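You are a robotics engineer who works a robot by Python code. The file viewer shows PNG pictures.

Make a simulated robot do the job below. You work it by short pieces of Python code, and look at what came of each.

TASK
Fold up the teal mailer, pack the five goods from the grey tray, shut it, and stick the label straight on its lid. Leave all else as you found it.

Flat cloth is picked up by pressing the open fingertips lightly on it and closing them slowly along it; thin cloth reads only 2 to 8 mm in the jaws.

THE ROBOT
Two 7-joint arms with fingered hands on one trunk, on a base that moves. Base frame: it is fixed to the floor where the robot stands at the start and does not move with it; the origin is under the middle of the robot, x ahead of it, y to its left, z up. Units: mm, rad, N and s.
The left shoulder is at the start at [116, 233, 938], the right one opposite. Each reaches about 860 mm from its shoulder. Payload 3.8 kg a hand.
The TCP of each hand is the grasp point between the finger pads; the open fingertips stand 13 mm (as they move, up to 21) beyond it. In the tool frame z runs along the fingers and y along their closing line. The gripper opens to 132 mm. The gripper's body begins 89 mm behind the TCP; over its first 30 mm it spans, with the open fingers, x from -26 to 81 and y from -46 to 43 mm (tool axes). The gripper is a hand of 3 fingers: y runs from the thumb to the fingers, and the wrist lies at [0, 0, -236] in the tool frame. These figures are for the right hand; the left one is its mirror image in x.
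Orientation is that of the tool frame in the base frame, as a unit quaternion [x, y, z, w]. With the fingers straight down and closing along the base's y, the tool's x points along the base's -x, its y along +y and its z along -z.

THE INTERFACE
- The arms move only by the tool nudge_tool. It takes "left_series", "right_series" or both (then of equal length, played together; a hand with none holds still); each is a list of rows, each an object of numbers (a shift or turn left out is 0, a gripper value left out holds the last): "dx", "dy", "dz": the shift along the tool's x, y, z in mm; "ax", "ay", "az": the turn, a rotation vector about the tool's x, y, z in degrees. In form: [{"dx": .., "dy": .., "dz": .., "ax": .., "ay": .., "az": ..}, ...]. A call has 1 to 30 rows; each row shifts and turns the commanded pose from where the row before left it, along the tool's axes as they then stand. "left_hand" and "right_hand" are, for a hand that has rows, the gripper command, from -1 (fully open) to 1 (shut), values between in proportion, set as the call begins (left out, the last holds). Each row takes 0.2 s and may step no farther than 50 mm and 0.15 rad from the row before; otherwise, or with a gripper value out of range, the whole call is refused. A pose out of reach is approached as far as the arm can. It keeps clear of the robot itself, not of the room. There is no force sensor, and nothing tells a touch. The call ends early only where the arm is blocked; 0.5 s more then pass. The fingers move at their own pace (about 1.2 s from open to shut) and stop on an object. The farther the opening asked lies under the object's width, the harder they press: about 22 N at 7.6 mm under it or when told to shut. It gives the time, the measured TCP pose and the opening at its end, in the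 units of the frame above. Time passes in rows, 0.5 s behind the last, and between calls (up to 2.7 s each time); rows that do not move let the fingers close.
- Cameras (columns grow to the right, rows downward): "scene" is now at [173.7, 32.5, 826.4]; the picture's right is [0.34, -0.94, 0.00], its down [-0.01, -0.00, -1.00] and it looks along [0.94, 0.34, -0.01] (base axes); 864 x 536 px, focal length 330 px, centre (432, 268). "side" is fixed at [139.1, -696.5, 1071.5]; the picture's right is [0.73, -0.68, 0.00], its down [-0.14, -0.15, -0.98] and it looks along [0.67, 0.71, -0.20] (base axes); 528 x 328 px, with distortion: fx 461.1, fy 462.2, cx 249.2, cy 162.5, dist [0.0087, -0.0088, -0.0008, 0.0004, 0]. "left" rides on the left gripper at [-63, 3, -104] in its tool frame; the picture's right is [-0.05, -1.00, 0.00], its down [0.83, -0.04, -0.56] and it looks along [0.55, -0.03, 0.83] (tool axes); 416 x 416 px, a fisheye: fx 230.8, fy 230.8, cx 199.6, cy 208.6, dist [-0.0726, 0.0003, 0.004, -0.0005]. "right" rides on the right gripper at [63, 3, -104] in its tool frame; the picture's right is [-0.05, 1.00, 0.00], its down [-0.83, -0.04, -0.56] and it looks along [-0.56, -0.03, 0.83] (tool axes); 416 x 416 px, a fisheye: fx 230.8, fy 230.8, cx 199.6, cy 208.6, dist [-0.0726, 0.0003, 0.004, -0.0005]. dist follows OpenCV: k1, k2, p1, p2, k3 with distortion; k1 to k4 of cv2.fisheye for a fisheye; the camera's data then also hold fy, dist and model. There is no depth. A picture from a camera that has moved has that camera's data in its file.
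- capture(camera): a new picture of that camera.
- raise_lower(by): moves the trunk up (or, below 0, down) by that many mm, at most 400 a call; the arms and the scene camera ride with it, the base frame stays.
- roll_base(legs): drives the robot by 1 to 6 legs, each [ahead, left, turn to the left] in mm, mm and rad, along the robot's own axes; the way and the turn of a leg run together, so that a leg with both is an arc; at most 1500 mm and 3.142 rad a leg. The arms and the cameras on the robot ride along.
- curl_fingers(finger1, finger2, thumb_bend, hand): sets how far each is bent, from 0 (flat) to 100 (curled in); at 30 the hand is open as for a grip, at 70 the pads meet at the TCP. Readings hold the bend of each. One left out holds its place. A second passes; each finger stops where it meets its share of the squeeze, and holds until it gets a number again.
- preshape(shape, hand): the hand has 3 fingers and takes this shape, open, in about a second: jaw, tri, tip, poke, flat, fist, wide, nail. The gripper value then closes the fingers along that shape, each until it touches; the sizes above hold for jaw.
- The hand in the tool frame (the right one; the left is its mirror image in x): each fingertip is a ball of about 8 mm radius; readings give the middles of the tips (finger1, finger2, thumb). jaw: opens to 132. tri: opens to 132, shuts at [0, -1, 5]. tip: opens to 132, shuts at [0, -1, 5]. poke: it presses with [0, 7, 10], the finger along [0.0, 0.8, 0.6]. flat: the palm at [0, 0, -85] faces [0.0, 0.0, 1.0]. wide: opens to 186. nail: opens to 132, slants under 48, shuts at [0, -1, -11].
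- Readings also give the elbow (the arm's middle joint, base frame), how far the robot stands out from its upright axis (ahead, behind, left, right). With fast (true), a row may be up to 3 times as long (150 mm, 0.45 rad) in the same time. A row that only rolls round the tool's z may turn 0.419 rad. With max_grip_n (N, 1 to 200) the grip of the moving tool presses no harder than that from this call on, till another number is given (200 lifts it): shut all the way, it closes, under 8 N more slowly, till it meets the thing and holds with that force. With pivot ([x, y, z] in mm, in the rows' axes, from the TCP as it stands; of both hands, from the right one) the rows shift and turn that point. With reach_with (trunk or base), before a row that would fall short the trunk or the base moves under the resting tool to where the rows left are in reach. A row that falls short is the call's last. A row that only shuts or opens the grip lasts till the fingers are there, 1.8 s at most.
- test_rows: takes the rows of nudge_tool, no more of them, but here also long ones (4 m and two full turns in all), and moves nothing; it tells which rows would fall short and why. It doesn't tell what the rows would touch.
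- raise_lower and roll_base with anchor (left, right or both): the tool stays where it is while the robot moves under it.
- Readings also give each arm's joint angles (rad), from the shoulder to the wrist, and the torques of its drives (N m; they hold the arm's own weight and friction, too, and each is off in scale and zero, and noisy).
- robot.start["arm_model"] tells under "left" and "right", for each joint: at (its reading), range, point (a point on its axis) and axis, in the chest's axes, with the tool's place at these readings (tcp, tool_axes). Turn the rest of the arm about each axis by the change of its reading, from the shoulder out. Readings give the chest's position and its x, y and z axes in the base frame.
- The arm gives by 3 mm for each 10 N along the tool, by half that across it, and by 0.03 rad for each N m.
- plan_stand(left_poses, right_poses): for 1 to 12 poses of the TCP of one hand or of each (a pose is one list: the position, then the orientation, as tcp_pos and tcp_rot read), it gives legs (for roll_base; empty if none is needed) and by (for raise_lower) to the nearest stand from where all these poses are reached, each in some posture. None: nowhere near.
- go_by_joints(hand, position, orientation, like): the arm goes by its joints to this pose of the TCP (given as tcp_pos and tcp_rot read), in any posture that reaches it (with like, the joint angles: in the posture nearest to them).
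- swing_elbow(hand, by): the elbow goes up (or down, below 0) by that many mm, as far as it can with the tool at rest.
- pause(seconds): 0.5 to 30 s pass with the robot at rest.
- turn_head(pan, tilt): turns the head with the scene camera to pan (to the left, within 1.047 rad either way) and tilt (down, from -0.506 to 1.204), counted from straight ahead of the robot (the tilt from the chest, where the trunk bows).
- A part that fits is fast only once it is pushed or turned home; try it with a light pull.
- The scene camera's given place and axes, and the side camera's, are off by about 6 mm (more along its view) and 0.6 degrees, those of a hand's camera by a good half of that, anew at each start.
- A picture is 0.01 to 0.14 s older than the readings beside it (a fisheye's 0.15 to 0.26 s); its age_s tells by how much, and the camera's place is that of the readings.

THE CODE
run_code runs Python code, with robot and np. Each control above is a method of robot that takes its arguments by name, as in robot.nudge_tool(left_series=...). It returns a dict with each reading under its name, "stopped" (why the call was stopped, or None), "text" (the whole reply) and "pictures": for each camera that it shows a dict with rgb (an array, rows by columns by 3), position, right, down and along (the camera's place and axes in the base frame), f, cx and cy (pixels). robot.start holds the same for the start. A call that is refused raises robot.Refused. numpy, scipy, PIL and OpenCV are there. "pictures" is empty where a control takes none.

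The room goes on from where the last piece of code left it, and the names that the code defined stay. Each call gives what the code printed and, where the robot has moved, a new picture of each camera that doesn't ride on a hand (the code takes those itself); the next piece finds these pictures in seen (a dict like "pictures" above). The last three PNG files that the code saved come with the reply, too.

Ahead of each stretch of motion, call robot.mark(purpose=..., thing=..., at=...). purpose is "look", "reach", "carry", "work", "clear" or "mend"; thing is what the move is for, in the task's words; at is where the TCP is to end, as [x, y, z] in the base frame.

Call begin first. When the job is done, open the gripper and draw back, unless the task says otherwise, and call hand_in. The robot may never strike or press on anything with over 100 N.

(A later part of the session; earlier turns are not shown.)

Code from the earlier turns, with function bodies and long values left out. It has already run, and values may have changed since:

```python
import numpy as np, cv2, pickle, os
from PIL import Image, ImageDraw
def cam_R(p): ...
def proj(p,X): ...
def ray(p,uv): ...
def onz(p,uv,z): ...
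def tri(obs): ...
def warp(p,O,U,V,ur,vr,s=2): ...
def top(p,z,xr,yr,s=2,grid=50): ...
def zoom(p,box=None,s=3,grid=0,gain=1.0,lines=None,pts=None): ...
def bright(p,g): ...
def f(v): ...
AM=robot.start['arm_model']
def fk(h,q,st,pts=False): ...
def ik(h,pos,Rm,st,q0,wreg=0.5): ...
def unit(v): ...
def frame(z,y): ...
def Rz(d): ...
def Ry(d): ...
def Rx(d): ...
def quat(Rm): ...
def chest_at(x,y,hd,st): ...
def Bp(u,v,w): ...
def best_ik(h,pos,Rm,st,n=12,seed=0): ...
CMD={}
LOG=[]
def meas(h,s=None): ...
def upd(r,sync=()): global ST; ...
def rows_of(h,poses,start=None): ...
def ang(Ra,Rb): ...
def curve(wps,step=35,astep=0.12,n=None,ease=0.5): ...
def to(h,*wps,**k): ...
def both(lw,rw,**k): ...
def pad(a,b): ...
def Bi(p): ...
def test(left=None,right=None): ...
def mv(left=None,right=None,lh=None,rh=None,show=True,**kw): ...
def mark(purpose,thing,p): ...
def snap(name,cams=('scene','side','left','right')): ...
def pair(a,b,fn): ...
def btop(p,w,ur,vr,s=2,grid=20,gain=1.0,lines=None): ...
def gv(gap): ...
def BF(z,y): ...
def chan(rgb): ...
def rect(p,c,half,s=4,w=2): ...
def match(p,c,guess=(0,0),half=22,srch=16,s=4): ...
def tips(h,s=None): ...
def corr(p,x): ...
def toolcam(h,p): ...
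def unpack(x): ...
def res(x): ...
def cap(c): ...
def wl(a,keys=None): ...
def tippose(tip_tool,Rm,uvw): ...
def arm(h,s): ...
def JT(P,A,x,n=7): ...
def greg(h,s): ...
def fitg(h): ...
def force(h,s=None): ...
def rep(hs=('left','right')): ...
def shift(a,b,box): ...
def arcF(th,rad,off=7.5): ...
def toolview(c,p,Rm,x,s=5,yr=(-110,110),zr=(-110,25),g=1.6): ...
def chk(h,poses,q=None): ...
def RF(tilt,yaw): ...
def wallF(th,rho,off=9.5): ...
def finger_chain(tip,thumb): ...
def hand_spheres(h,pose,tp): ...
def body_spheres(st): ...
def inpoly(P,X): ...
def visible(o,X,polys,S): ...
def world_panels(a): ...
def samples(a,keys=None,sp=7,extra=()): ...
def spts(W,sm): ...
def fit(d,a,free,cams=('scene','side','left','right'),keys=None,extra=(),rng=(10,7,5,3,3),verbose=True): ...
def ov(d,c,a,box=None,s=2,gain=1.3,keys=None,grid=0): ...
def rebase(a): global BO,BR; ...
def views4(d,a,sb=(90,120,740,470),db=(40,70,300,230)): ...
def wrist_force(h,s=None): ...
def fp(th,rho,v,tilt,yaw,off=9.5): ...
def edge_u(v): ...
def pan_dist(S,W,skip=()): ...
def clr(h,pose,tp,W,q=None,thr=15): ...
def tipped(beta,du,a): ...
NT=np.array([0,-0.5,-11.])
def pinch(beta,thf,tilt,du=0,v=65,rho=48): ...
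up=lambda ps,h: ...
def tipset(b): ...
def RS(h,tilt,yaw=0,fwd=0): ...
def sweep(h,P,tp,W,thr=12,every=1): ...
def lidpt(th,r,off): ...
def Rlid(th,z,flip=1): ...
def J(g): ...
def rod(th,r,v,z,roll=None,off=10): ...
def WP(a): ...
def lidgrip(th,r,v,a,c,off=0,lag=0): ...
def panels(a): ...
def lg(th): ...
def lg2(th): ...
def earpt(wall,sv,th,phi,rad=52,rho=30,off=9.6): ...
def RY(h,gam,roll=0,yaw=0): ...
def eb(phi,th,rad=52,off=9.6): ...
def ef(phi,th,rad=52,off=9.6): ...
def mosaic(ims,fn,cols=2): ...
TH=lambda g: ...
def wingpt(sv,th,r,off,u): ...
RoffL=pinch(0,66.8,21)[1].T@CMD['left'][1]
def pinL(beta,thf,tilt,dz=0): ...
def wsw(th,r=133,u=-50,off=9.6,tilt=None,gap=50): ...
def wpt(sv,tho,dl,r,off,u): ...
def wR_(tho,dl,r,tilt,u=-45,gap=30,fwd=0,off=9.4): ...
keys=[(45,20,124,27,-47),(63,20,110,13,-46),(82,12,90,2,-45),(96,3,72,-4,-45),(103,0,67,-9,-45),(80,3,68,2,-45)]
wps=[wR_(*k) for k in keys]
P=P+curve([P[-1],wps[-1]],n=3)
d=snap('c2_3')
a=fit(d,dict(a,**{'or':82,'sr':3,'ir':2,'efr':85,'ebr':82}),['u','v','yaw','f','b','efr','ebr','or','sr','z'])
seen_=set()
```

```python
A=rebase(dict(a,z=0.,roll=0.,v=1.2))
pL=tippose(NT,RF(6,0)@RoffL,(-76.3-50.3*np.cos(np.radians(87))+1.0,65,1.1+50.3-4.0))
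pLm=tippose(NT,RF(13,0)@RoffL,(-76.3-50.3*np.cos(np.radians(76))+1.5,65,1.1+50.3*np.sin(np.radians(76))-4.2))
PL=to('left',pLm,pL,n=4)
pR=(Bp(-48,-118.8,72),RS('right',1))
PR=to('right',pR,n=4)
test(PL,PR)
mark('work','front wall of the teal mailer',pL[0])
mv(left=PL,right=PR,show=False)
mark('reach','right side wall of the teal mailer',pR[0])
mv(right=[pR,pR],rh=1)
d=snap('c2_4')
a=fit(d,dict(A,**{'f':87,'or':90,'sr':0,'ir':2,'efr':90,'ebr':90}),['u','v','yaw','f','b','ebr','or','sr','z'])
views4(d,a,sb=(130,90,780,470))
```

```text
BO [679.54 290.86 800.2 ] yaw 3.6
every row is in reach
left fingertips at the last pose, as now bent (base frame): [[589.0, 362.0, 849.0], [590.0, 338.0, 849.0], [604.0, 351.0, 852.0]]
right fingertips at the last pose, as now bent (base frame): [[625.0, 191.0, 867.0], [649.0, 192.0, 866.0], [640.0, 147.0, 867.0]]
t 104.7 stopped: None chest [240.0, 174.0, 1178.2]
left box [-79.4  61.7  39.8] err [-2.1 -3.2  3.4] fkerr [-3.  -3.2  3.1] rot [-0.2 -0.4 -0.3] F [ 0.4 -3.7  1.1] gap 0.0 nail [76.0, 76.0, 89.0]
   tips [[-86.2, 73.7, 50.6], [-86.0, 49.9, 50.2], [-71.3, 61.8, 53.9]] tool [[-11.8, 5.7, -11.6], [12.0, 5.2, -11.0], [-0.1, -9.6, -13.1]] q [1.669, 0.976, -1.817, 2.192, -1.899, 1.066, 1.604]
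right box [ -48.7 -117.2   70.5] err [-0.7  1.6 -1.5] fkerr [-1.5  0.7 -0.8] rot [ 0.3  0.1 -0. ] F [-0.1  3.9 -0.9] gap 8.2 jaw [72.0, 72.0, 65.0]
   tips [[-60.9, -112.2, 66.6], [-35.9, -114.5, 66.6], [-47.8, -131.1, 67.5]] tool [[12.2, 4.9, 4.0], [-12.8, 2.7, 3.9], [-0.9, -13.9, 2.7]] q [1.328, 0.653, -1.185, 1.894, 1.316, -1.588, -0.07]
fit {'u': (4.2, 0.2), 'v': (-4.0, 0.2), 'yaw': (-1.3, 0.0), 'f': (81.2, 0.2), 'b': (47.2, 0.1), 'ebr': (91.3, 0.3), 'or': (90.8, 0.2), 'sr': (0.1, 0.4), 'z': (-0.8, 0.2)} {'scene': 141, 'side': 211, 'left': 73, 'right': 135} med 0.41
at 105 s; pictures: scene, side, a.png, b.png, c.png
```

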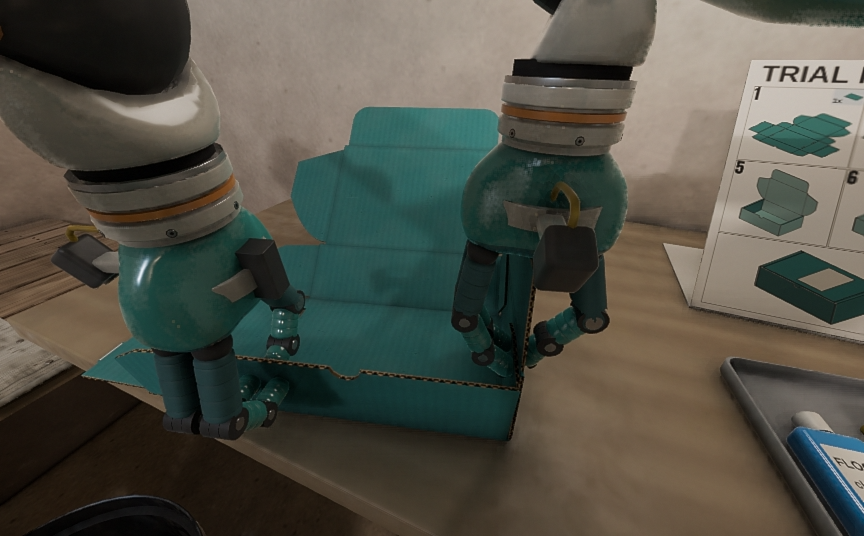

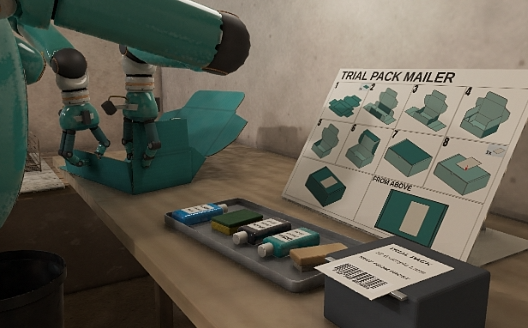

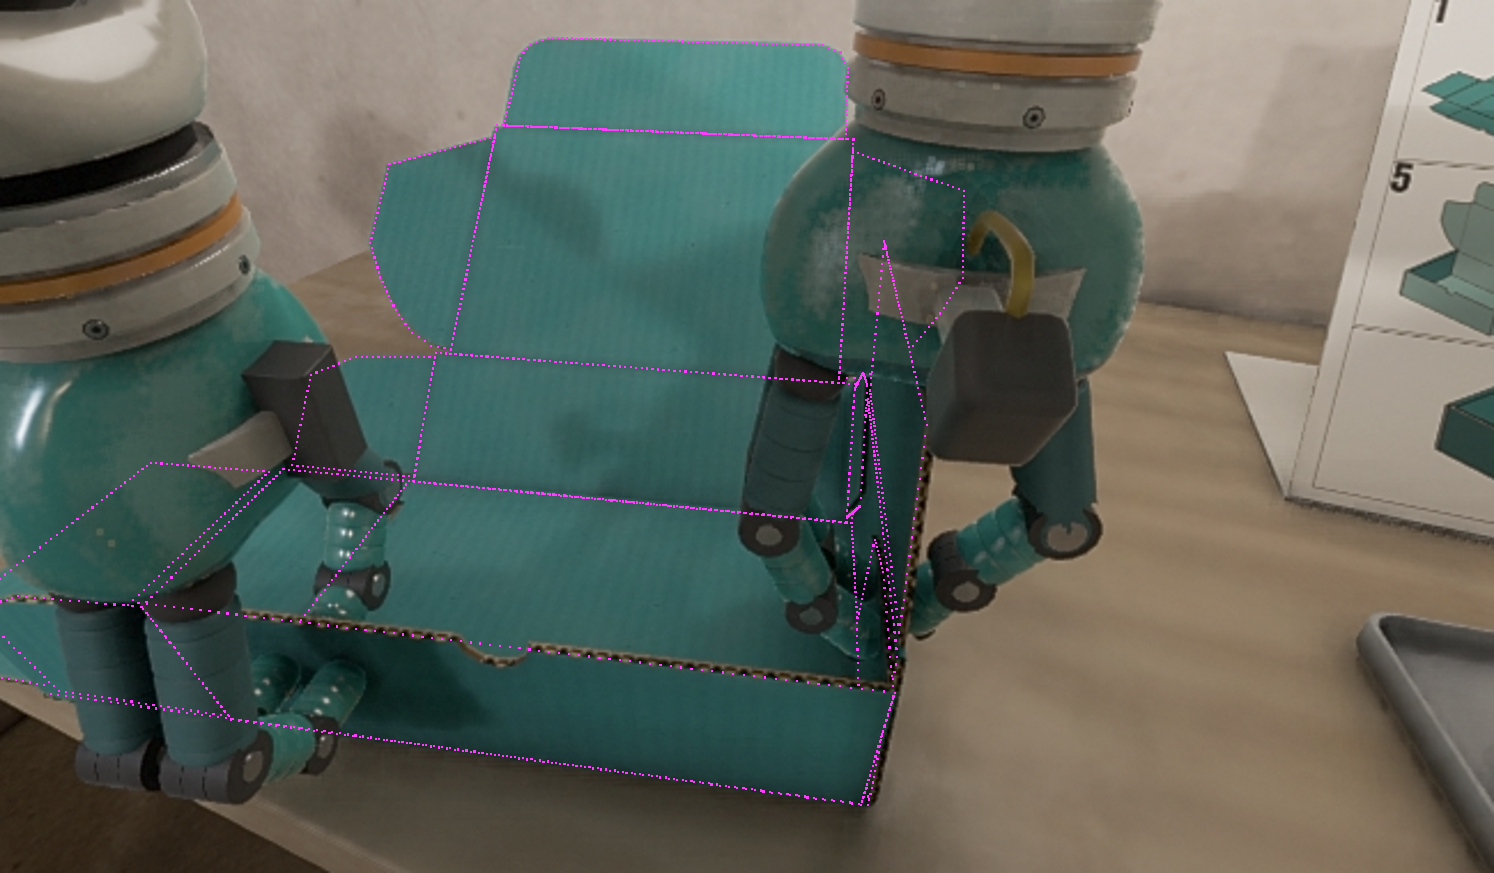

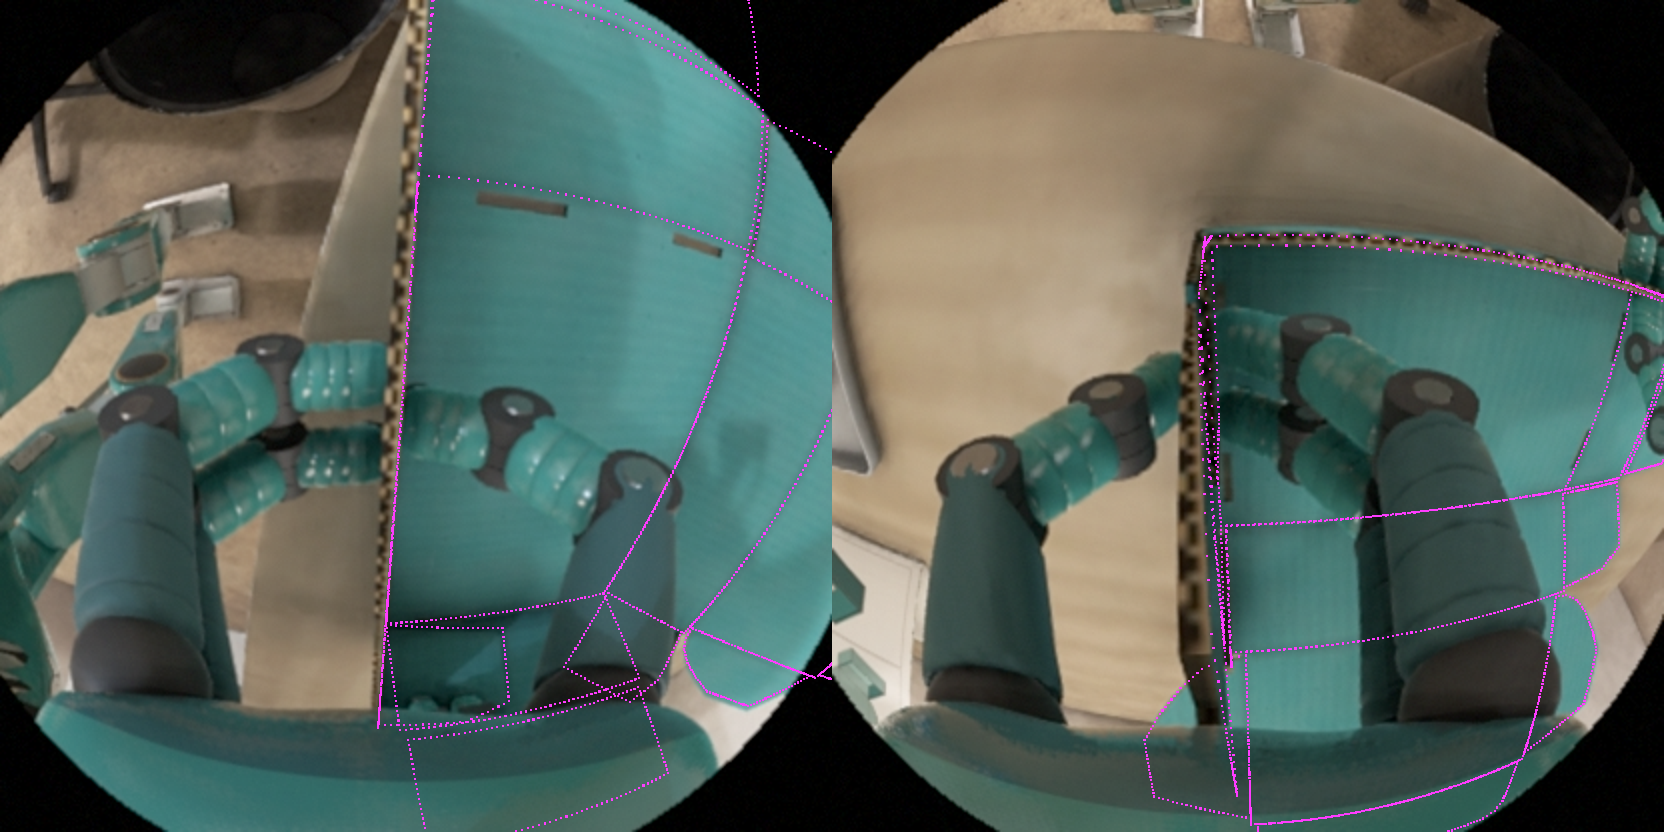

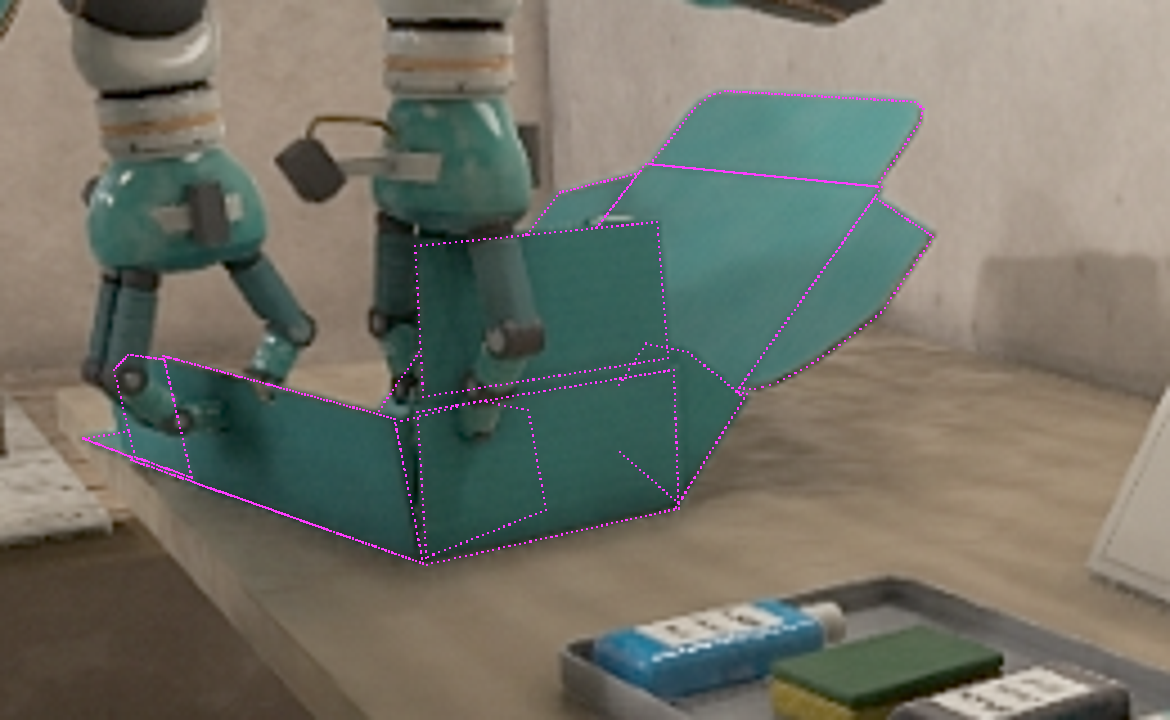

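```python
A=rebase(dict(a,z=0.))
mark('clear','front wall of the teal mailer',CMD['left'][0])
upd(robot.preshape(shape='wide',hand='left'))
rep()
d=snap('c2_5')
a=fit(d,A,['u','v','yaw','f','b','ebr','or','sr'])
def spov(d,c,h,box,s=3,gain=1.4):
    p=d[c];im=zoom(p,box,s,gain=gain);dr=ImageDraw.Draw(im);S=hand_spheres(h,meas(h,d['st']),d['st'][h+'_fingertips'])
    for x in S[:45][[0,5,10,14,15,20,25,29,30,35,40,44]]:
        q=proj(p,x[:3])[0];r=x[3]*p['f']/((x[:3]-np.array(p['position']))@np.array(p['along']))*s
        if np.isnan(q).any(): continue
        u_,v_=(q[0]-box[0]+.5)*s,(q[1]-box[1]+.5)*s;dr.ellipse([u_-abs(r),v_-abs(r),u_+abs(r),v_+abs(r)],outline=(255,255,0))
    return im
spov(d,'scene','left',(0,150,460,536),3).save('a.png');spov(d,'side','left',(20,60,180,200),7).save('b.png');spov(d,'left','left',(0,0,416,416),2.5).save('c.png')
```

```text
BO [684.   287.11 800.2 ] yaw 2.28
t 105.6 stopped: None chest [240.0, 174.0, 1178.2]
left box [-84.6  65.1  38.5] err [-1.5 -2.   2.1] fkerr [-3.4 -1.4  1.8] rot [-0.1 -0.1 -0.1] F [ 0.2 -0.3 -0.4] gap 182.2 wide [11.0, 6.0, 0.0]
   tips [[-178.8, 75.5, 34.5], [-183.2, 52.0, 38.0], [11.5, 66.6, 61.0]] tool [[-11.4, 94.0, -6.0], [12.0, 98.3, -9.9], [-0.3, -97.9, -12.2]] q [1.667, 0.977, -1.819, 2.19, -1.897, 1.068, 1.602]
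right box [ -49.3 -115.9   70.7] err [ 0.2  0.  -1.3] fkerr [-0.7 -1.  -0.8] rot [ 0.   0.1 -0. ] F [ 0.1  0.4 -0.5] gap 7.9 jaw [72.0, 72.0, 65.0]
   tips [[-62.2, -113.0, 67.8], [-36.6, -112.9, 66.8], [-48.1, -129.8, 67.7]] tool [[12.8, 3.2, 3.0], [-12.8, 2.7, 3.9], [-0.9, -13.9, 2.7]] q [1.328, 0.656, -1.185, 1.894, 1.316, -1.59, -0.07]
fit {'u': (0.5, 0.2), 'v': (-2.1, 0.3), 'yaw': (0.3, 0.1), 'f': (80.9, 0.2), 'b': (45.9, 0.1), 'ebr': (91.1, 0.3), 'or': (92.9, 0.3), 'sr': (-1.8, 0.5)} {'scene': 131, 'side': 221, 'left': 58, 'right': 104} med 0.29
at 106 s; pictures: scene, side, a.png, b.png, c.png
```

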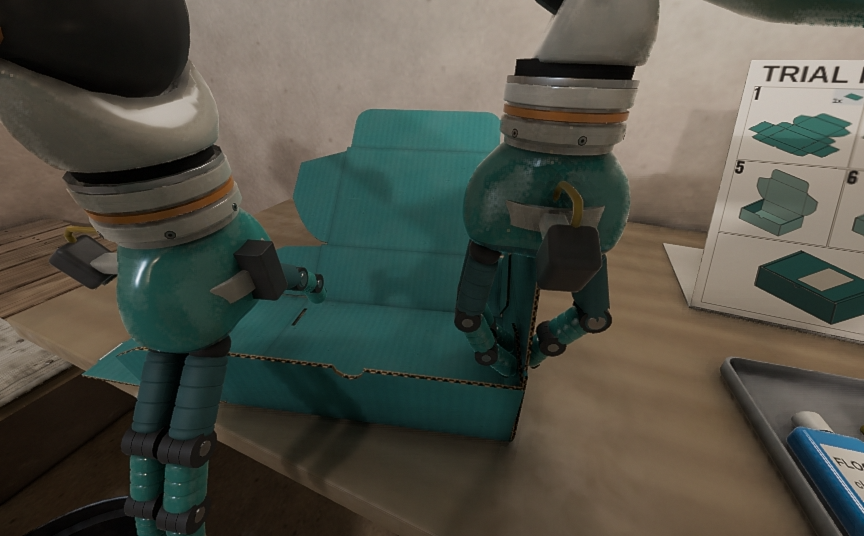

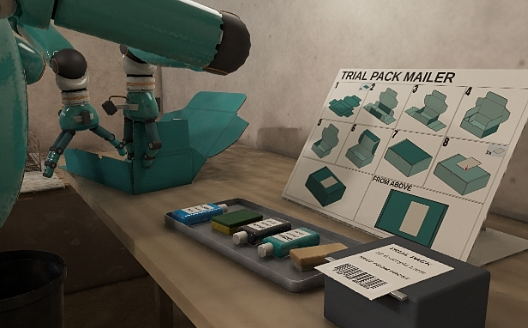

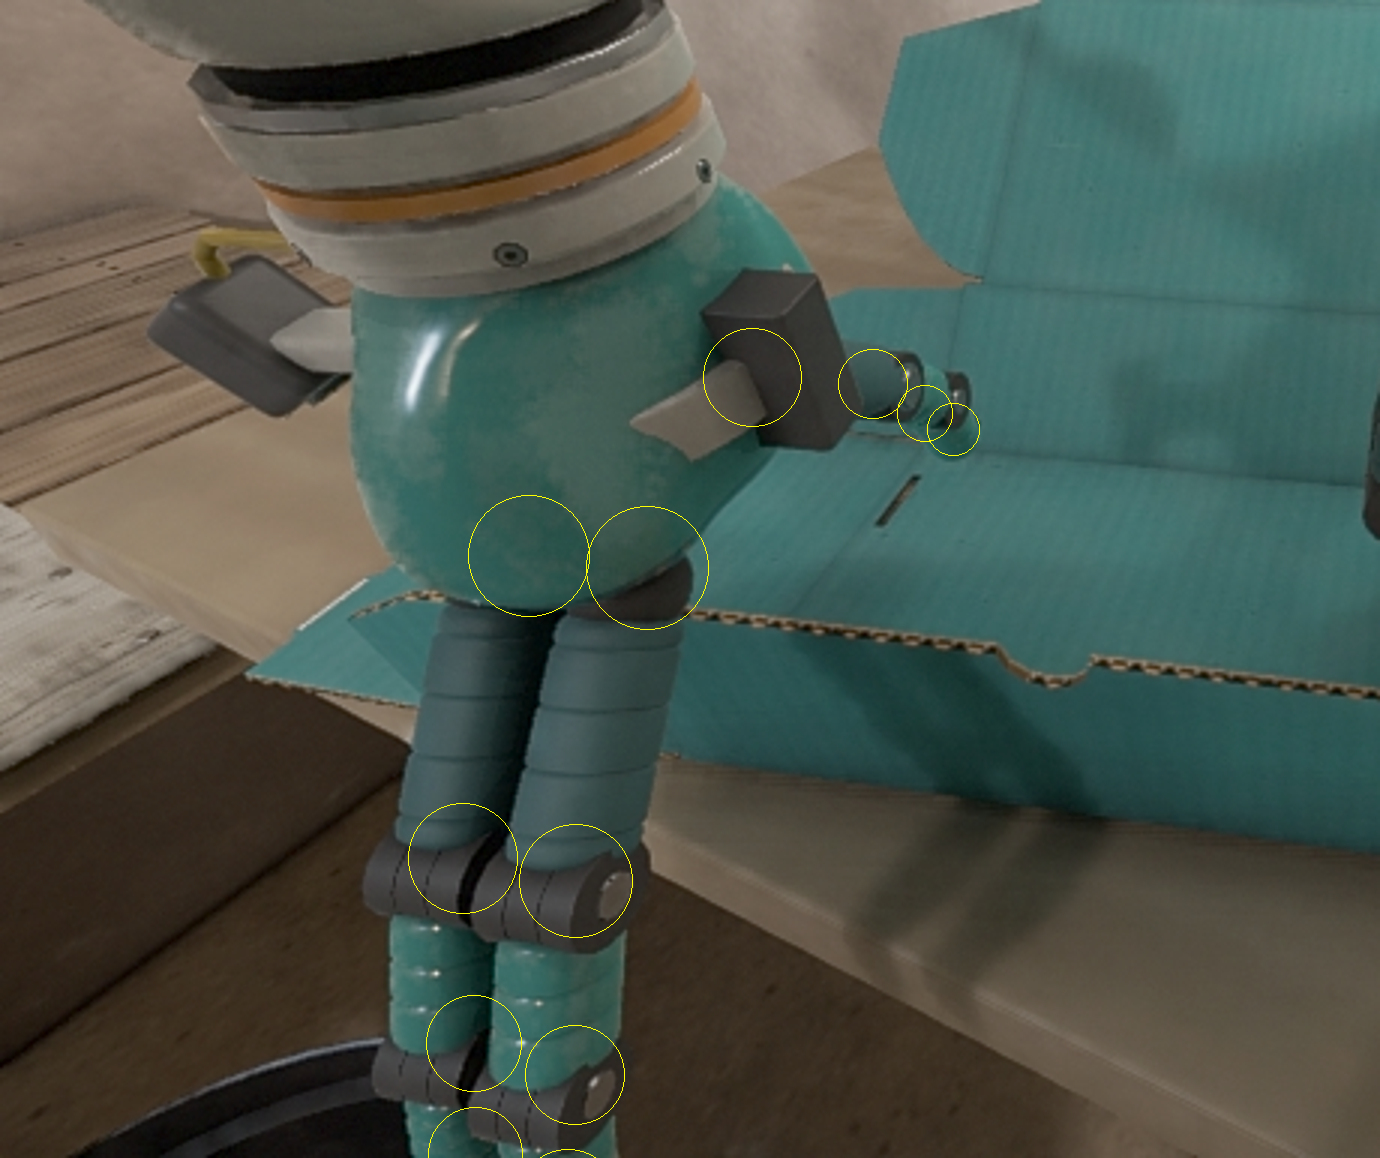

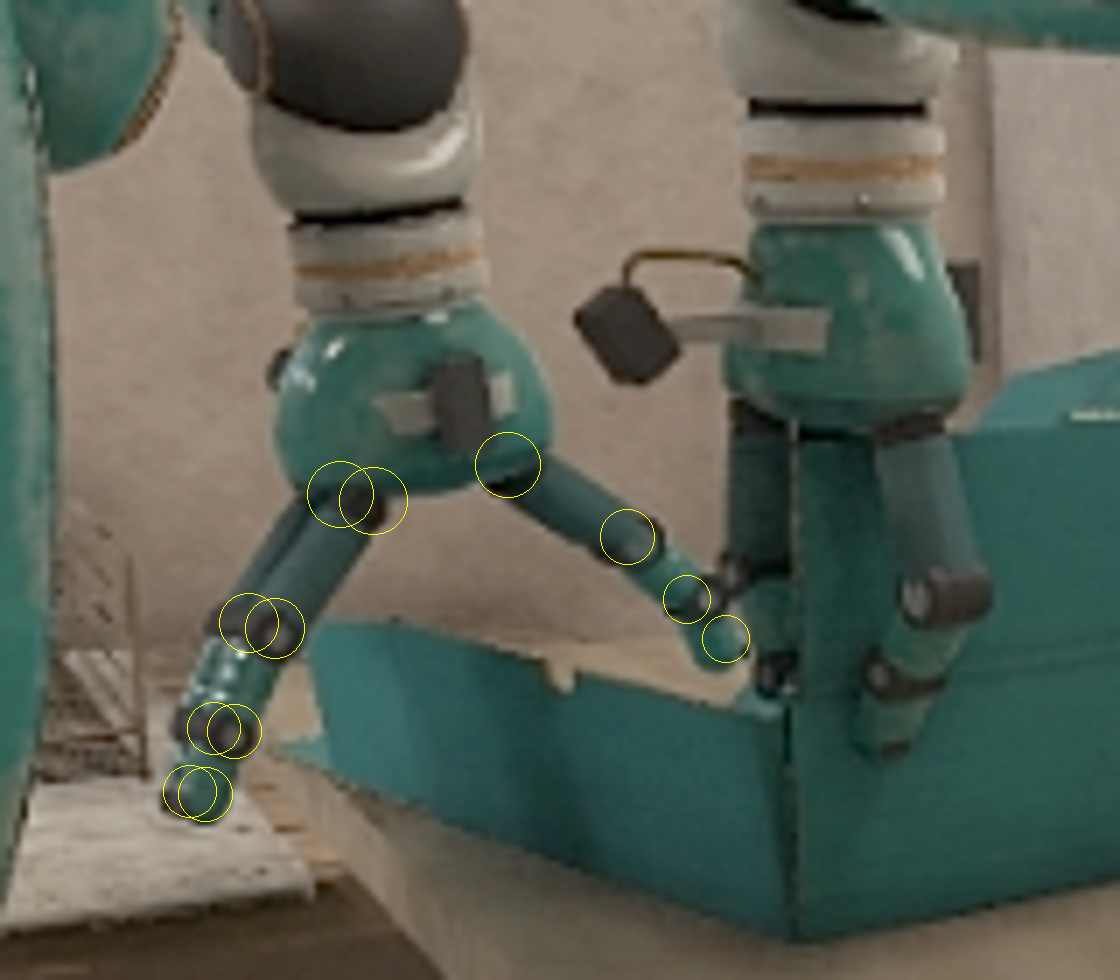

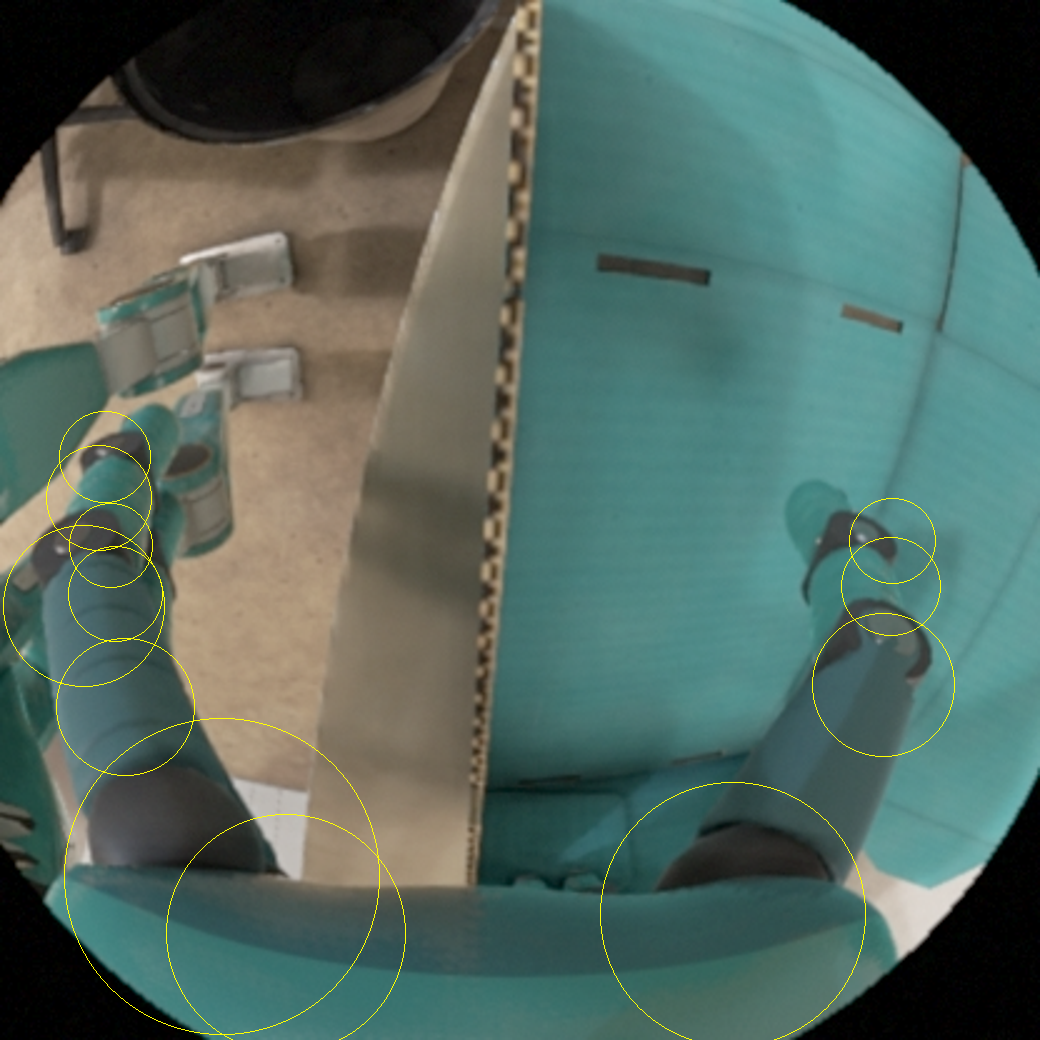

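```python
r=robot.capture(camera='left');print([k for k in r.keys()]);print(r.get('left_fingertips'),r.get('left_finger_gap'),r.get('left_bend'))
d=snap('c2_6')
if 'left_fingertips' in r: d['st']['left_fingertips']=r['left_fingertips']
else: d['st']['left_fingertips']=[[-12,102,-13],[12,102,-13],[0,-103,-13]]
a=fit(d,a,['u','v','yaw','f','b','ebr','or','sr'])
p_,R_=meas('left')
pair(toolview(d['left'],p_,R_,-12,s=4,yr=(-125,125)),toolview(d['left'],p_,R_,0,s=4,yr=(-125,125)),'a.png') if False else None
spov(d,'side','left',(20,60,180,200),7).save('b.png');spov(d,'left','left',(0,0,416,416),2.5).save('c.png')
```

```text
['stopped', 'text', 'taken', 'pictures']
None None None
fit {'u': (0.6, 0.2), 'v': (-3.1, 0.2), 'yaw': (0.4, 0.0), 'f': (80.8, 0.1), 'b': (46.0, 0.1), 'ebr': (92.0, 0.3), 'or': (93.9, 0.2), 'sr': (-2.8, 0.4)} {'scene': 134, 'side': 222, 'left': 61, 'right': 99} med 0.3
at 106 s; pictures: b.png, c.png
```

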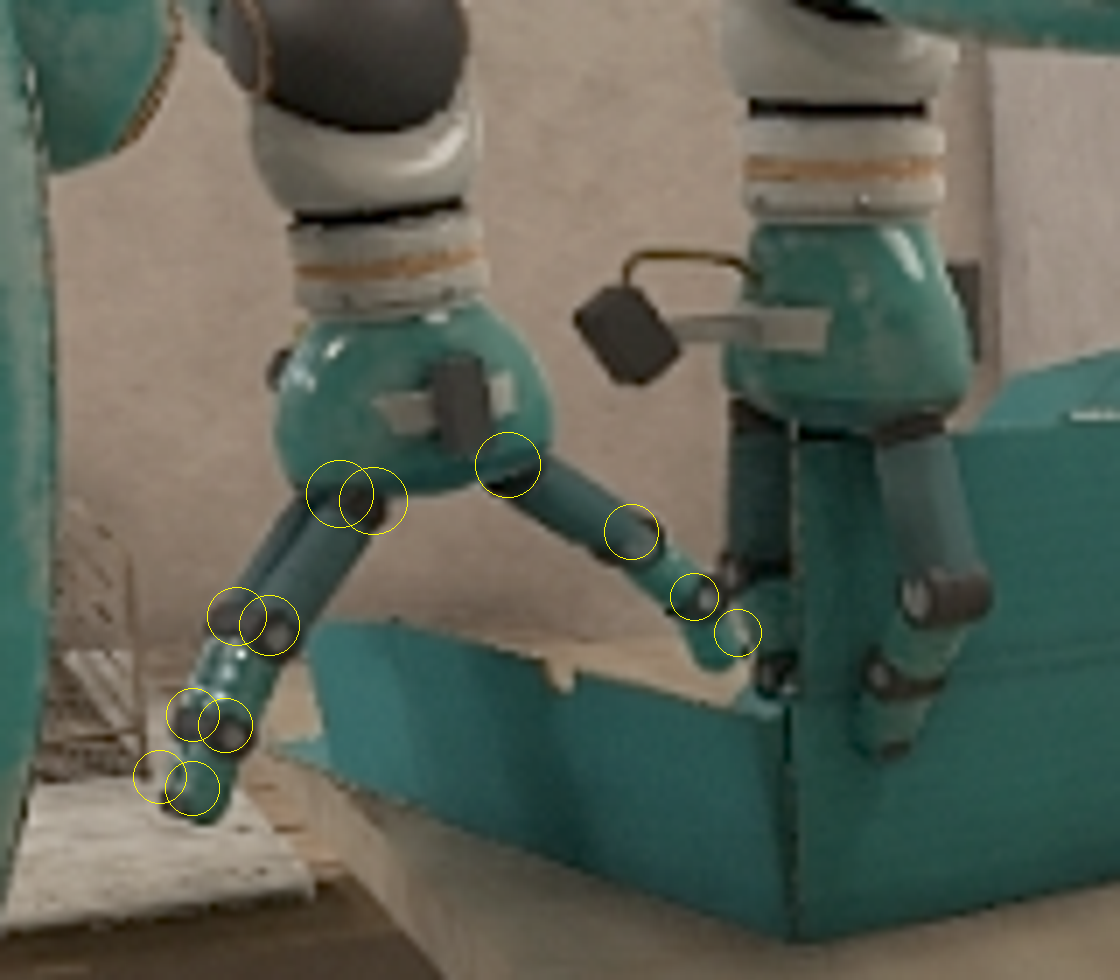

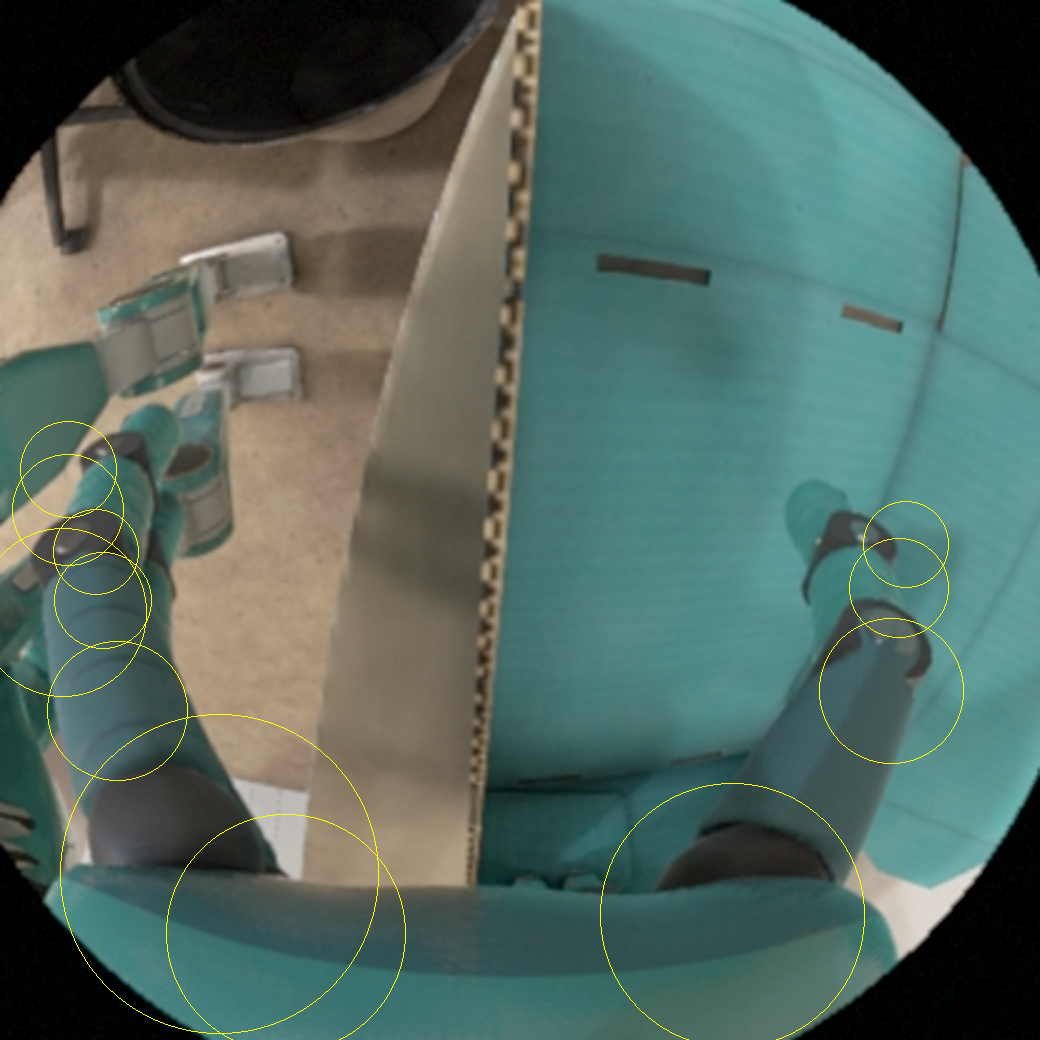

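```python
A=rebase(dict(a,z=0.))
def WT(g):
    y=g/2+8.7;z=float(np.interp(y,[74,85,94,98.3,102],[5,0.5,-6,-9.9,-13]))
    return [[-12,y,z],[12,y,z],[0,-y,z]]
def gw(g): return float(np.clip(1-2*g/186,-1,1))
def wpose(h,g,uvw,gam,roll=0,yaw=0):
    z=WT(g)[0][2];return tippose([0,0,z],RY(h,gam,roll,yaw),uvw)
def ear_sim(h,P,G_,a,keys=('efl','ebl')):
    a=dict(a)
    for i,(ps,g_) in enumerate(zip(P,G_)):
        S=hand_spheres(h,ps,WT(g_));out=[]
        for k in keys:
            hit=None
            while a[k]<150:
                dd=pan_dist(S,{k:world_panels(a)[k]})[k]
                if dd[0]>=-0.1: break
                hit=dd[1];a[k]+=1
            W=world_panels(a)[k];dd=pan_dist(S,{k:W})[k];c=S[dd[1],:3];e=unit(W[1]-W[0]);hh=unit(W[4]-W[0])
            out.append((k,round(a[k]),round(float(dd[0]),1),('f1','f2','th','b')[min(dd[1]//15,3)]+'.%d'%(dd[1]%15),'rad',round((c-W[0])@e),'rho',round((c-W[0])@hh+2.5)))
        W=WP(a);[W.pop(k) for k in keys]
        print(i,round(g_),out,{k:(float(v[0]),v[1]) for k,v in clr(h,ps,WT(g_),W,None,10).items()})
    return a
gam=42
e0=wpose('left',186,(8,205,23),gam,2);e1=wpose('left',186,(8,167,21),gam,2)
e2=wpose('left',88,(10,142,44),gam,-4);e3=wpose('left',88,(11,93,46),gam,-5)
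P=curve([e0,e1],n=4,ease=0);aa=ear_sim('left',P,[186]*4,dict(A,efl=0.,ebl=0.))
P=[e1]+curve([e1,e2,e3],n=9,ease=0.3);G_=[max(88,186-22*(i+1)) for i in range(len(P))]
aa=ear_sim('left',P,G_,aa)
```

```text
BO [684.74 284.08 800.2 ] yaw 2.67
0 186 [('efl', 8, 0.3, 'f2.9', 'rad', 80, 'rho', 44), ('ebl', 0, 3.4, 'th.13', 'rad', 83, 'rho', 36)] {'table': (7.9, 'f1.14')}
1 186 [('efl', 15, 0.6, 'f2.8', 'rad', 76, 'rho', 47), ('ebl', 6, 0.2, 'th.11', 'rad', 80, 'rho', 35)] {'table': (7.4, 'f1.14')}
2 186 [('efl', 21, 0.8, 'f2.6', 'rad', 80, 'rho', 54), ('ebl', 16, 0.8, 'th.8', 'rad', 79, 'rho', 35)] {'table': (6.9, 'f1.14')}
3 186 [('efl', 28, 0.3, 'f2.4', 'rad', 77, 'rho', 57), ('ebl', 23, 0.7, 'th.7', 'rad', 76, 'rho', 34)] {'table': (6.4, 'f1.14')}
0 164 [('efl', 32, 0.2, 'f2.4', 'rad', 76, 'rho', 54), ('ebl', 26, 0.4, 'th.7', 'rad', 72, 'rho', 28)] {'ol': (0.4, 'f1.14'), 'table': (0.0, 'f1.14')}
1 142 [('efl', 38, -0.0, 'f2.14', 'rad', 28, 'rho', 28), ('ebl', 35, 0.7, 'th.7', 'rad', 71, 'rho', 30)] {'ol': (1.8, 'f1.14'), 'table': (4.3, 'f1.14')}
2 120 [('efl', 58, 0.2, 'f2.14', 'rad', 32, 'rho', 34), ('ebl', 46, -0.1, 'th.14', 'rad', 37, 'rho', 22)] {'ol': (10.0, 'f1.14')}
3 98 [('efl', 71, 0.4, 'f2.14', 'rad', 40, 'rho', 41), ('ebl', 65, 0.6, 'th.14', 'rad', 43, 'rho', 23)] {}
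4 88 [('efl', 78, 0.1, 'f2.14', 'rad', 43, 'rho', 43), ('ebl', 75, 0.5, 'th.14', 'rad', 46, 'rho', 23)] {}
5 88 [('efl', 87, 0.0, 'f2.14', 'rad', 41, 'rho', 44), ('ebl', 84, 0.5, 'th.14', 'rad', 43, 'rho', 24)] {}
6 88 [('efl', 100, -0.1, 'f2.14', 'rad', 40, 'rho', 44), ('ebl', 97, 0.5, 'th.14', 'rad', 41, 'rho', 25)] {}
7 88 [('efl', 115, 0.2, 'f2.14', 'rad', 41, 'rho', 44), ('ebl', 112, 0.6, 'th.14', 'rad', 42, 'rho', 25)] {}
8 88 [('efl', 128, 0.5, 'f2.14', 'rad', 44, 'rho', 44), ('ebl', 125, 0.6, 'th.14', 'rad', 45, 'rho', 26)] {}
9 88 [('efl', 137, 0.4, 'f2.14', 'rad', 50, 'rho', 44), ('ebl', 134, 0.1, 'th.14', 'rad', 50, 'rho', 26)] {}
at 106 s; pictures: none, as the robot has not moved
```

```python
c0=Bi(CMD['left'][0]);print(c0)
w1=(Bp(-76,160,45),RY('left',72,3,-3));w2=(Bp(-35,212,30),RY('left',52,2,0))
e0=wpose('left',186,(8,207,23),gam,2);e05=wpose('left',186,(8,185,22),gam,2);e1=wpose('left',186,(8,161,31),gam,0)
P=to('left',w1,w2,e0,step=35,astep=0.12,ease=0.3);n1=len(P)
P2=curve([e0,e05,e1],n=4,ease=0.3)
test(left=P+P2);chk('left',P+P2)
sweep('left',P,WT(186),WP(A))
for p in P: print(Bi(p[0]).round(0),end=' ')
print()
aa=ear_sim('left',P2,[186]*4,dict(A,efl=0.,ebl=0.))
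e2=wpose('left',88,(10,136,45),gam,-4);e3=wpose('left',88,(11,96,46),gam,-5)
P3=[e1]+curve([e1,e2,e3],n=7,ease=0.3);G_=[max(88,186-22*(i+1)) for i in range(len(P3))]
aa=ear_sim('left',P3,G_,aa)
```

```text
[-83.21  70.71  36.41]
every row is in reach
left fingertips at the last pose, as now bent (base frame): [[590.0, 443.0, 819.0], [585.0, 430.0, 840.0], [781.0, 448.0, 832.0]]
left q [ 1.12  1.2  -1.42  1.44 -0.61  0.91 -0.15] maxerr 0.0 margin 0.33 j 4 elbow [ 430.  685. 1131.] wrist [677. 611. 981.]
left {'efl': (3.6, 'f2.13', 8), 'table': (8.4, 'f1.14', 8)} q [ 1.08  1.22 -1.4   1.32 -0.57  1.01 -0.23]
[-82.  94.  40.] [-80. 120.  43.] [-78. 145.  45.] [-75. 167.  45.] [-65. 190.  41.] [-50. 207.  36.] [-34. 212.  30.] [-14. 207.  22.] [  8. 198.  14.] 
0 186 [('efl', 7, 0.3, 'f2.9', 'rad', 81, 'rho', 44), ('ebl', 0, 4.2, 'th.13', 'rad', 84, 'rho', 36)] {'table': (7.6, 'f1.14')}
1 186 [('efl', 16, 0.2, 'f2.7', 'rad', 80, 'rho', 51), ('ebl', 10, 0.1, 'th.9', 'rad', 80, 'rho', 35)] {'table': (7.3, 'f1.14')}
2 186 [('efl', 24, 0.3, 'f2.6', 'rad', 75, 'rho', 57), ('ebl', 22, -0.1, 'th.7', 'rad', 80, 'rho', 39)] {'table': (9.5, 'f1.14')}
3 186 [('efl', 28, 0.7, 'f2.6', 'rad', 66, 'rho', 62), ('ebl', 32, 0.4, 'th.6', 'rad', 80, 'rho', 43)] {}
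0 164 [('efl', 34, 0.7, 'f2.4', 'rad', 72, 'rho', 62), ('ebl', 36, 0.7, 'th.6', 'rad', 77, 'rho', 37)] {'ol': (6.6, 'f1.14'), 'table': (7.7, 'f1.14')}
1 142 [('efl', 48, 0.0, 'f2.14', 'rad', 24, 'rho', 36), ('ebl', 44, -0.1, 'th.7', 'rad', 68, 'rho', 38)] {'ol': (9.9, 'f1.14')}
2 120 [('efl', 72, 0.3, 'f2.14', 'rad', 28, 'rho', 42), ('ebl', 67, 0.1, 'th.14', 'rad', 34, 'rho', 31)] {}
3 98 [('efl', 85, 0.2, 'f2.14', 'rad', 36, 'rho', 45), ('ebl', 82, 0.4, 'th.14', 'rad', 41, 'rho', 28)] {}
4 88 [('efl', 97, 0.3, 'f2.14', 'rad', 40, 'rho', 44), ('ebl', 93, 0.2, 'th.14', 'rad', 42, 'rho', 25)] {}
5 88 [('efl', 111, 0.2, 'f2.14', 'rad', 40, 'rho', 44), ('ebl', 107, 0.0, 'th.14', 'rad', 41, 'rho', 25)] {}
6 88 [('efl', 125, 0.6, 'f2.14', 'rad', 43, 'rho', 44), ('ebl', 121, 0.1, 'th.14', 'rad', 44, 'rho', 26)] {}
7 88 [('efl', 134, -0.0, 'f2.14', 'rad', 48, 'rho', 44), ('ebl', 132, 0.6, 'th.14', 'rad', 48, 'rho', 26)] {}
at 106 s; pictures: scene, side
```

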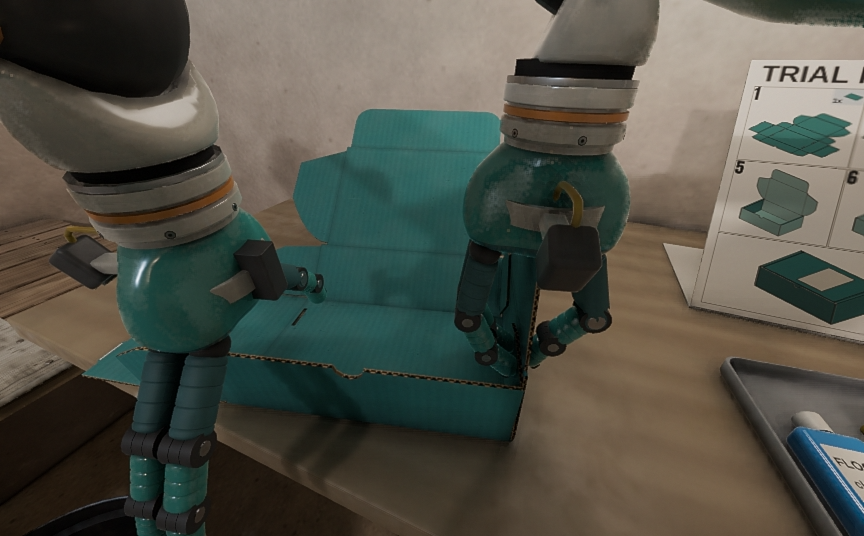

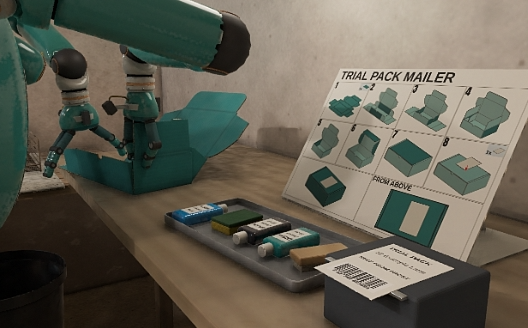

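```python
e0=wpose('left',186,(5,208,23),gam,2)
P=to('left',w1,w2,e0,n=11,ease=0.4)
pR=up(CMD['right'],-2.5)
mark('reach','left ears of the teal mailer',e0[0])
mv(left=P,right=to('right',pR,n=3))
d=snap('c2_7')
a=fit(d,dict(A,efl=0.,ebl=0.),['u','v','yaw','f','b','ebr','or','sr','efl','ebl'])
ov(d,'scene',a,(0,90,650,500),2.3).save('a.png');pair(ov(d,'left',a),spov(d,'left','left',(0,0,416,416),2),'b.png');spov(d,'scene','left',(0,150,460,536),3).save('c.png')
```

```text
t 108.4 stopped: None chest [241.9, 173.3, 1178.2]
left box [  2.2 198.4  16.9] err [-2.8 -0.1  2.4] fkerr [-3.2 -1.7  2. ] rot [-0.2 -0.1  0.2] F [ 0.   0.  -0.1] gap 185.2 wide [3.0, 1.0, 0.0]
   tips [[-99.2, 212.5, 18.5], [-100.9, 196.9, 36.9], [104.2, 213.7, 25.2]] tool [[-11.8, 101.0, -11.9], [12.2, 103.6, -12.5], [-0.4, -102.1, -16.6]] q [1.126, 1.248, -1.489, 1.361, -0.506, 0.979, -0.265]
right box [ -50.7 -112.7   69.7] err [ 0.2 -0.2  0.2] fkerr [ 1.4 -1.4  1. ] rot [ 0. -0. -0.] F [0.  0.  1.4] gap 7.9 jaw [72.0, 72.0, 65.0]
   tips [[-63.6, -109.7, 66.8], [-38.0, -109.8, 65.9], [-50.9, -127.5, 67.5]] tool [[12.8, 3.2, 3.0], [-12.8, 2.7, 3.9], [0.4, -14.8, 1.9]] q [1.332, 0.656, -1.185, 1.894, 1.312, -1.59, -0.07]
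fit {'u': (-0.8, 0.2), 'v': (0.6, 0.1), 'yaw': (-0.3, 0.1), 'f': (80.0, 0.2), 'b': (47.0, 0.1), 'ebr': (92.3, 0.2), 'or': (93.4, 0.2), 'sr': (-2.5, 0.4), 'efl': (-2.4, 0.3), 'ebl': (1.5, 0.3)} {'scene': 205, 'side': 208, 'left': 213, 'right': 110} med 0.5
at 108 s; pictures: scene, side, a.png, b.png, c.png
```

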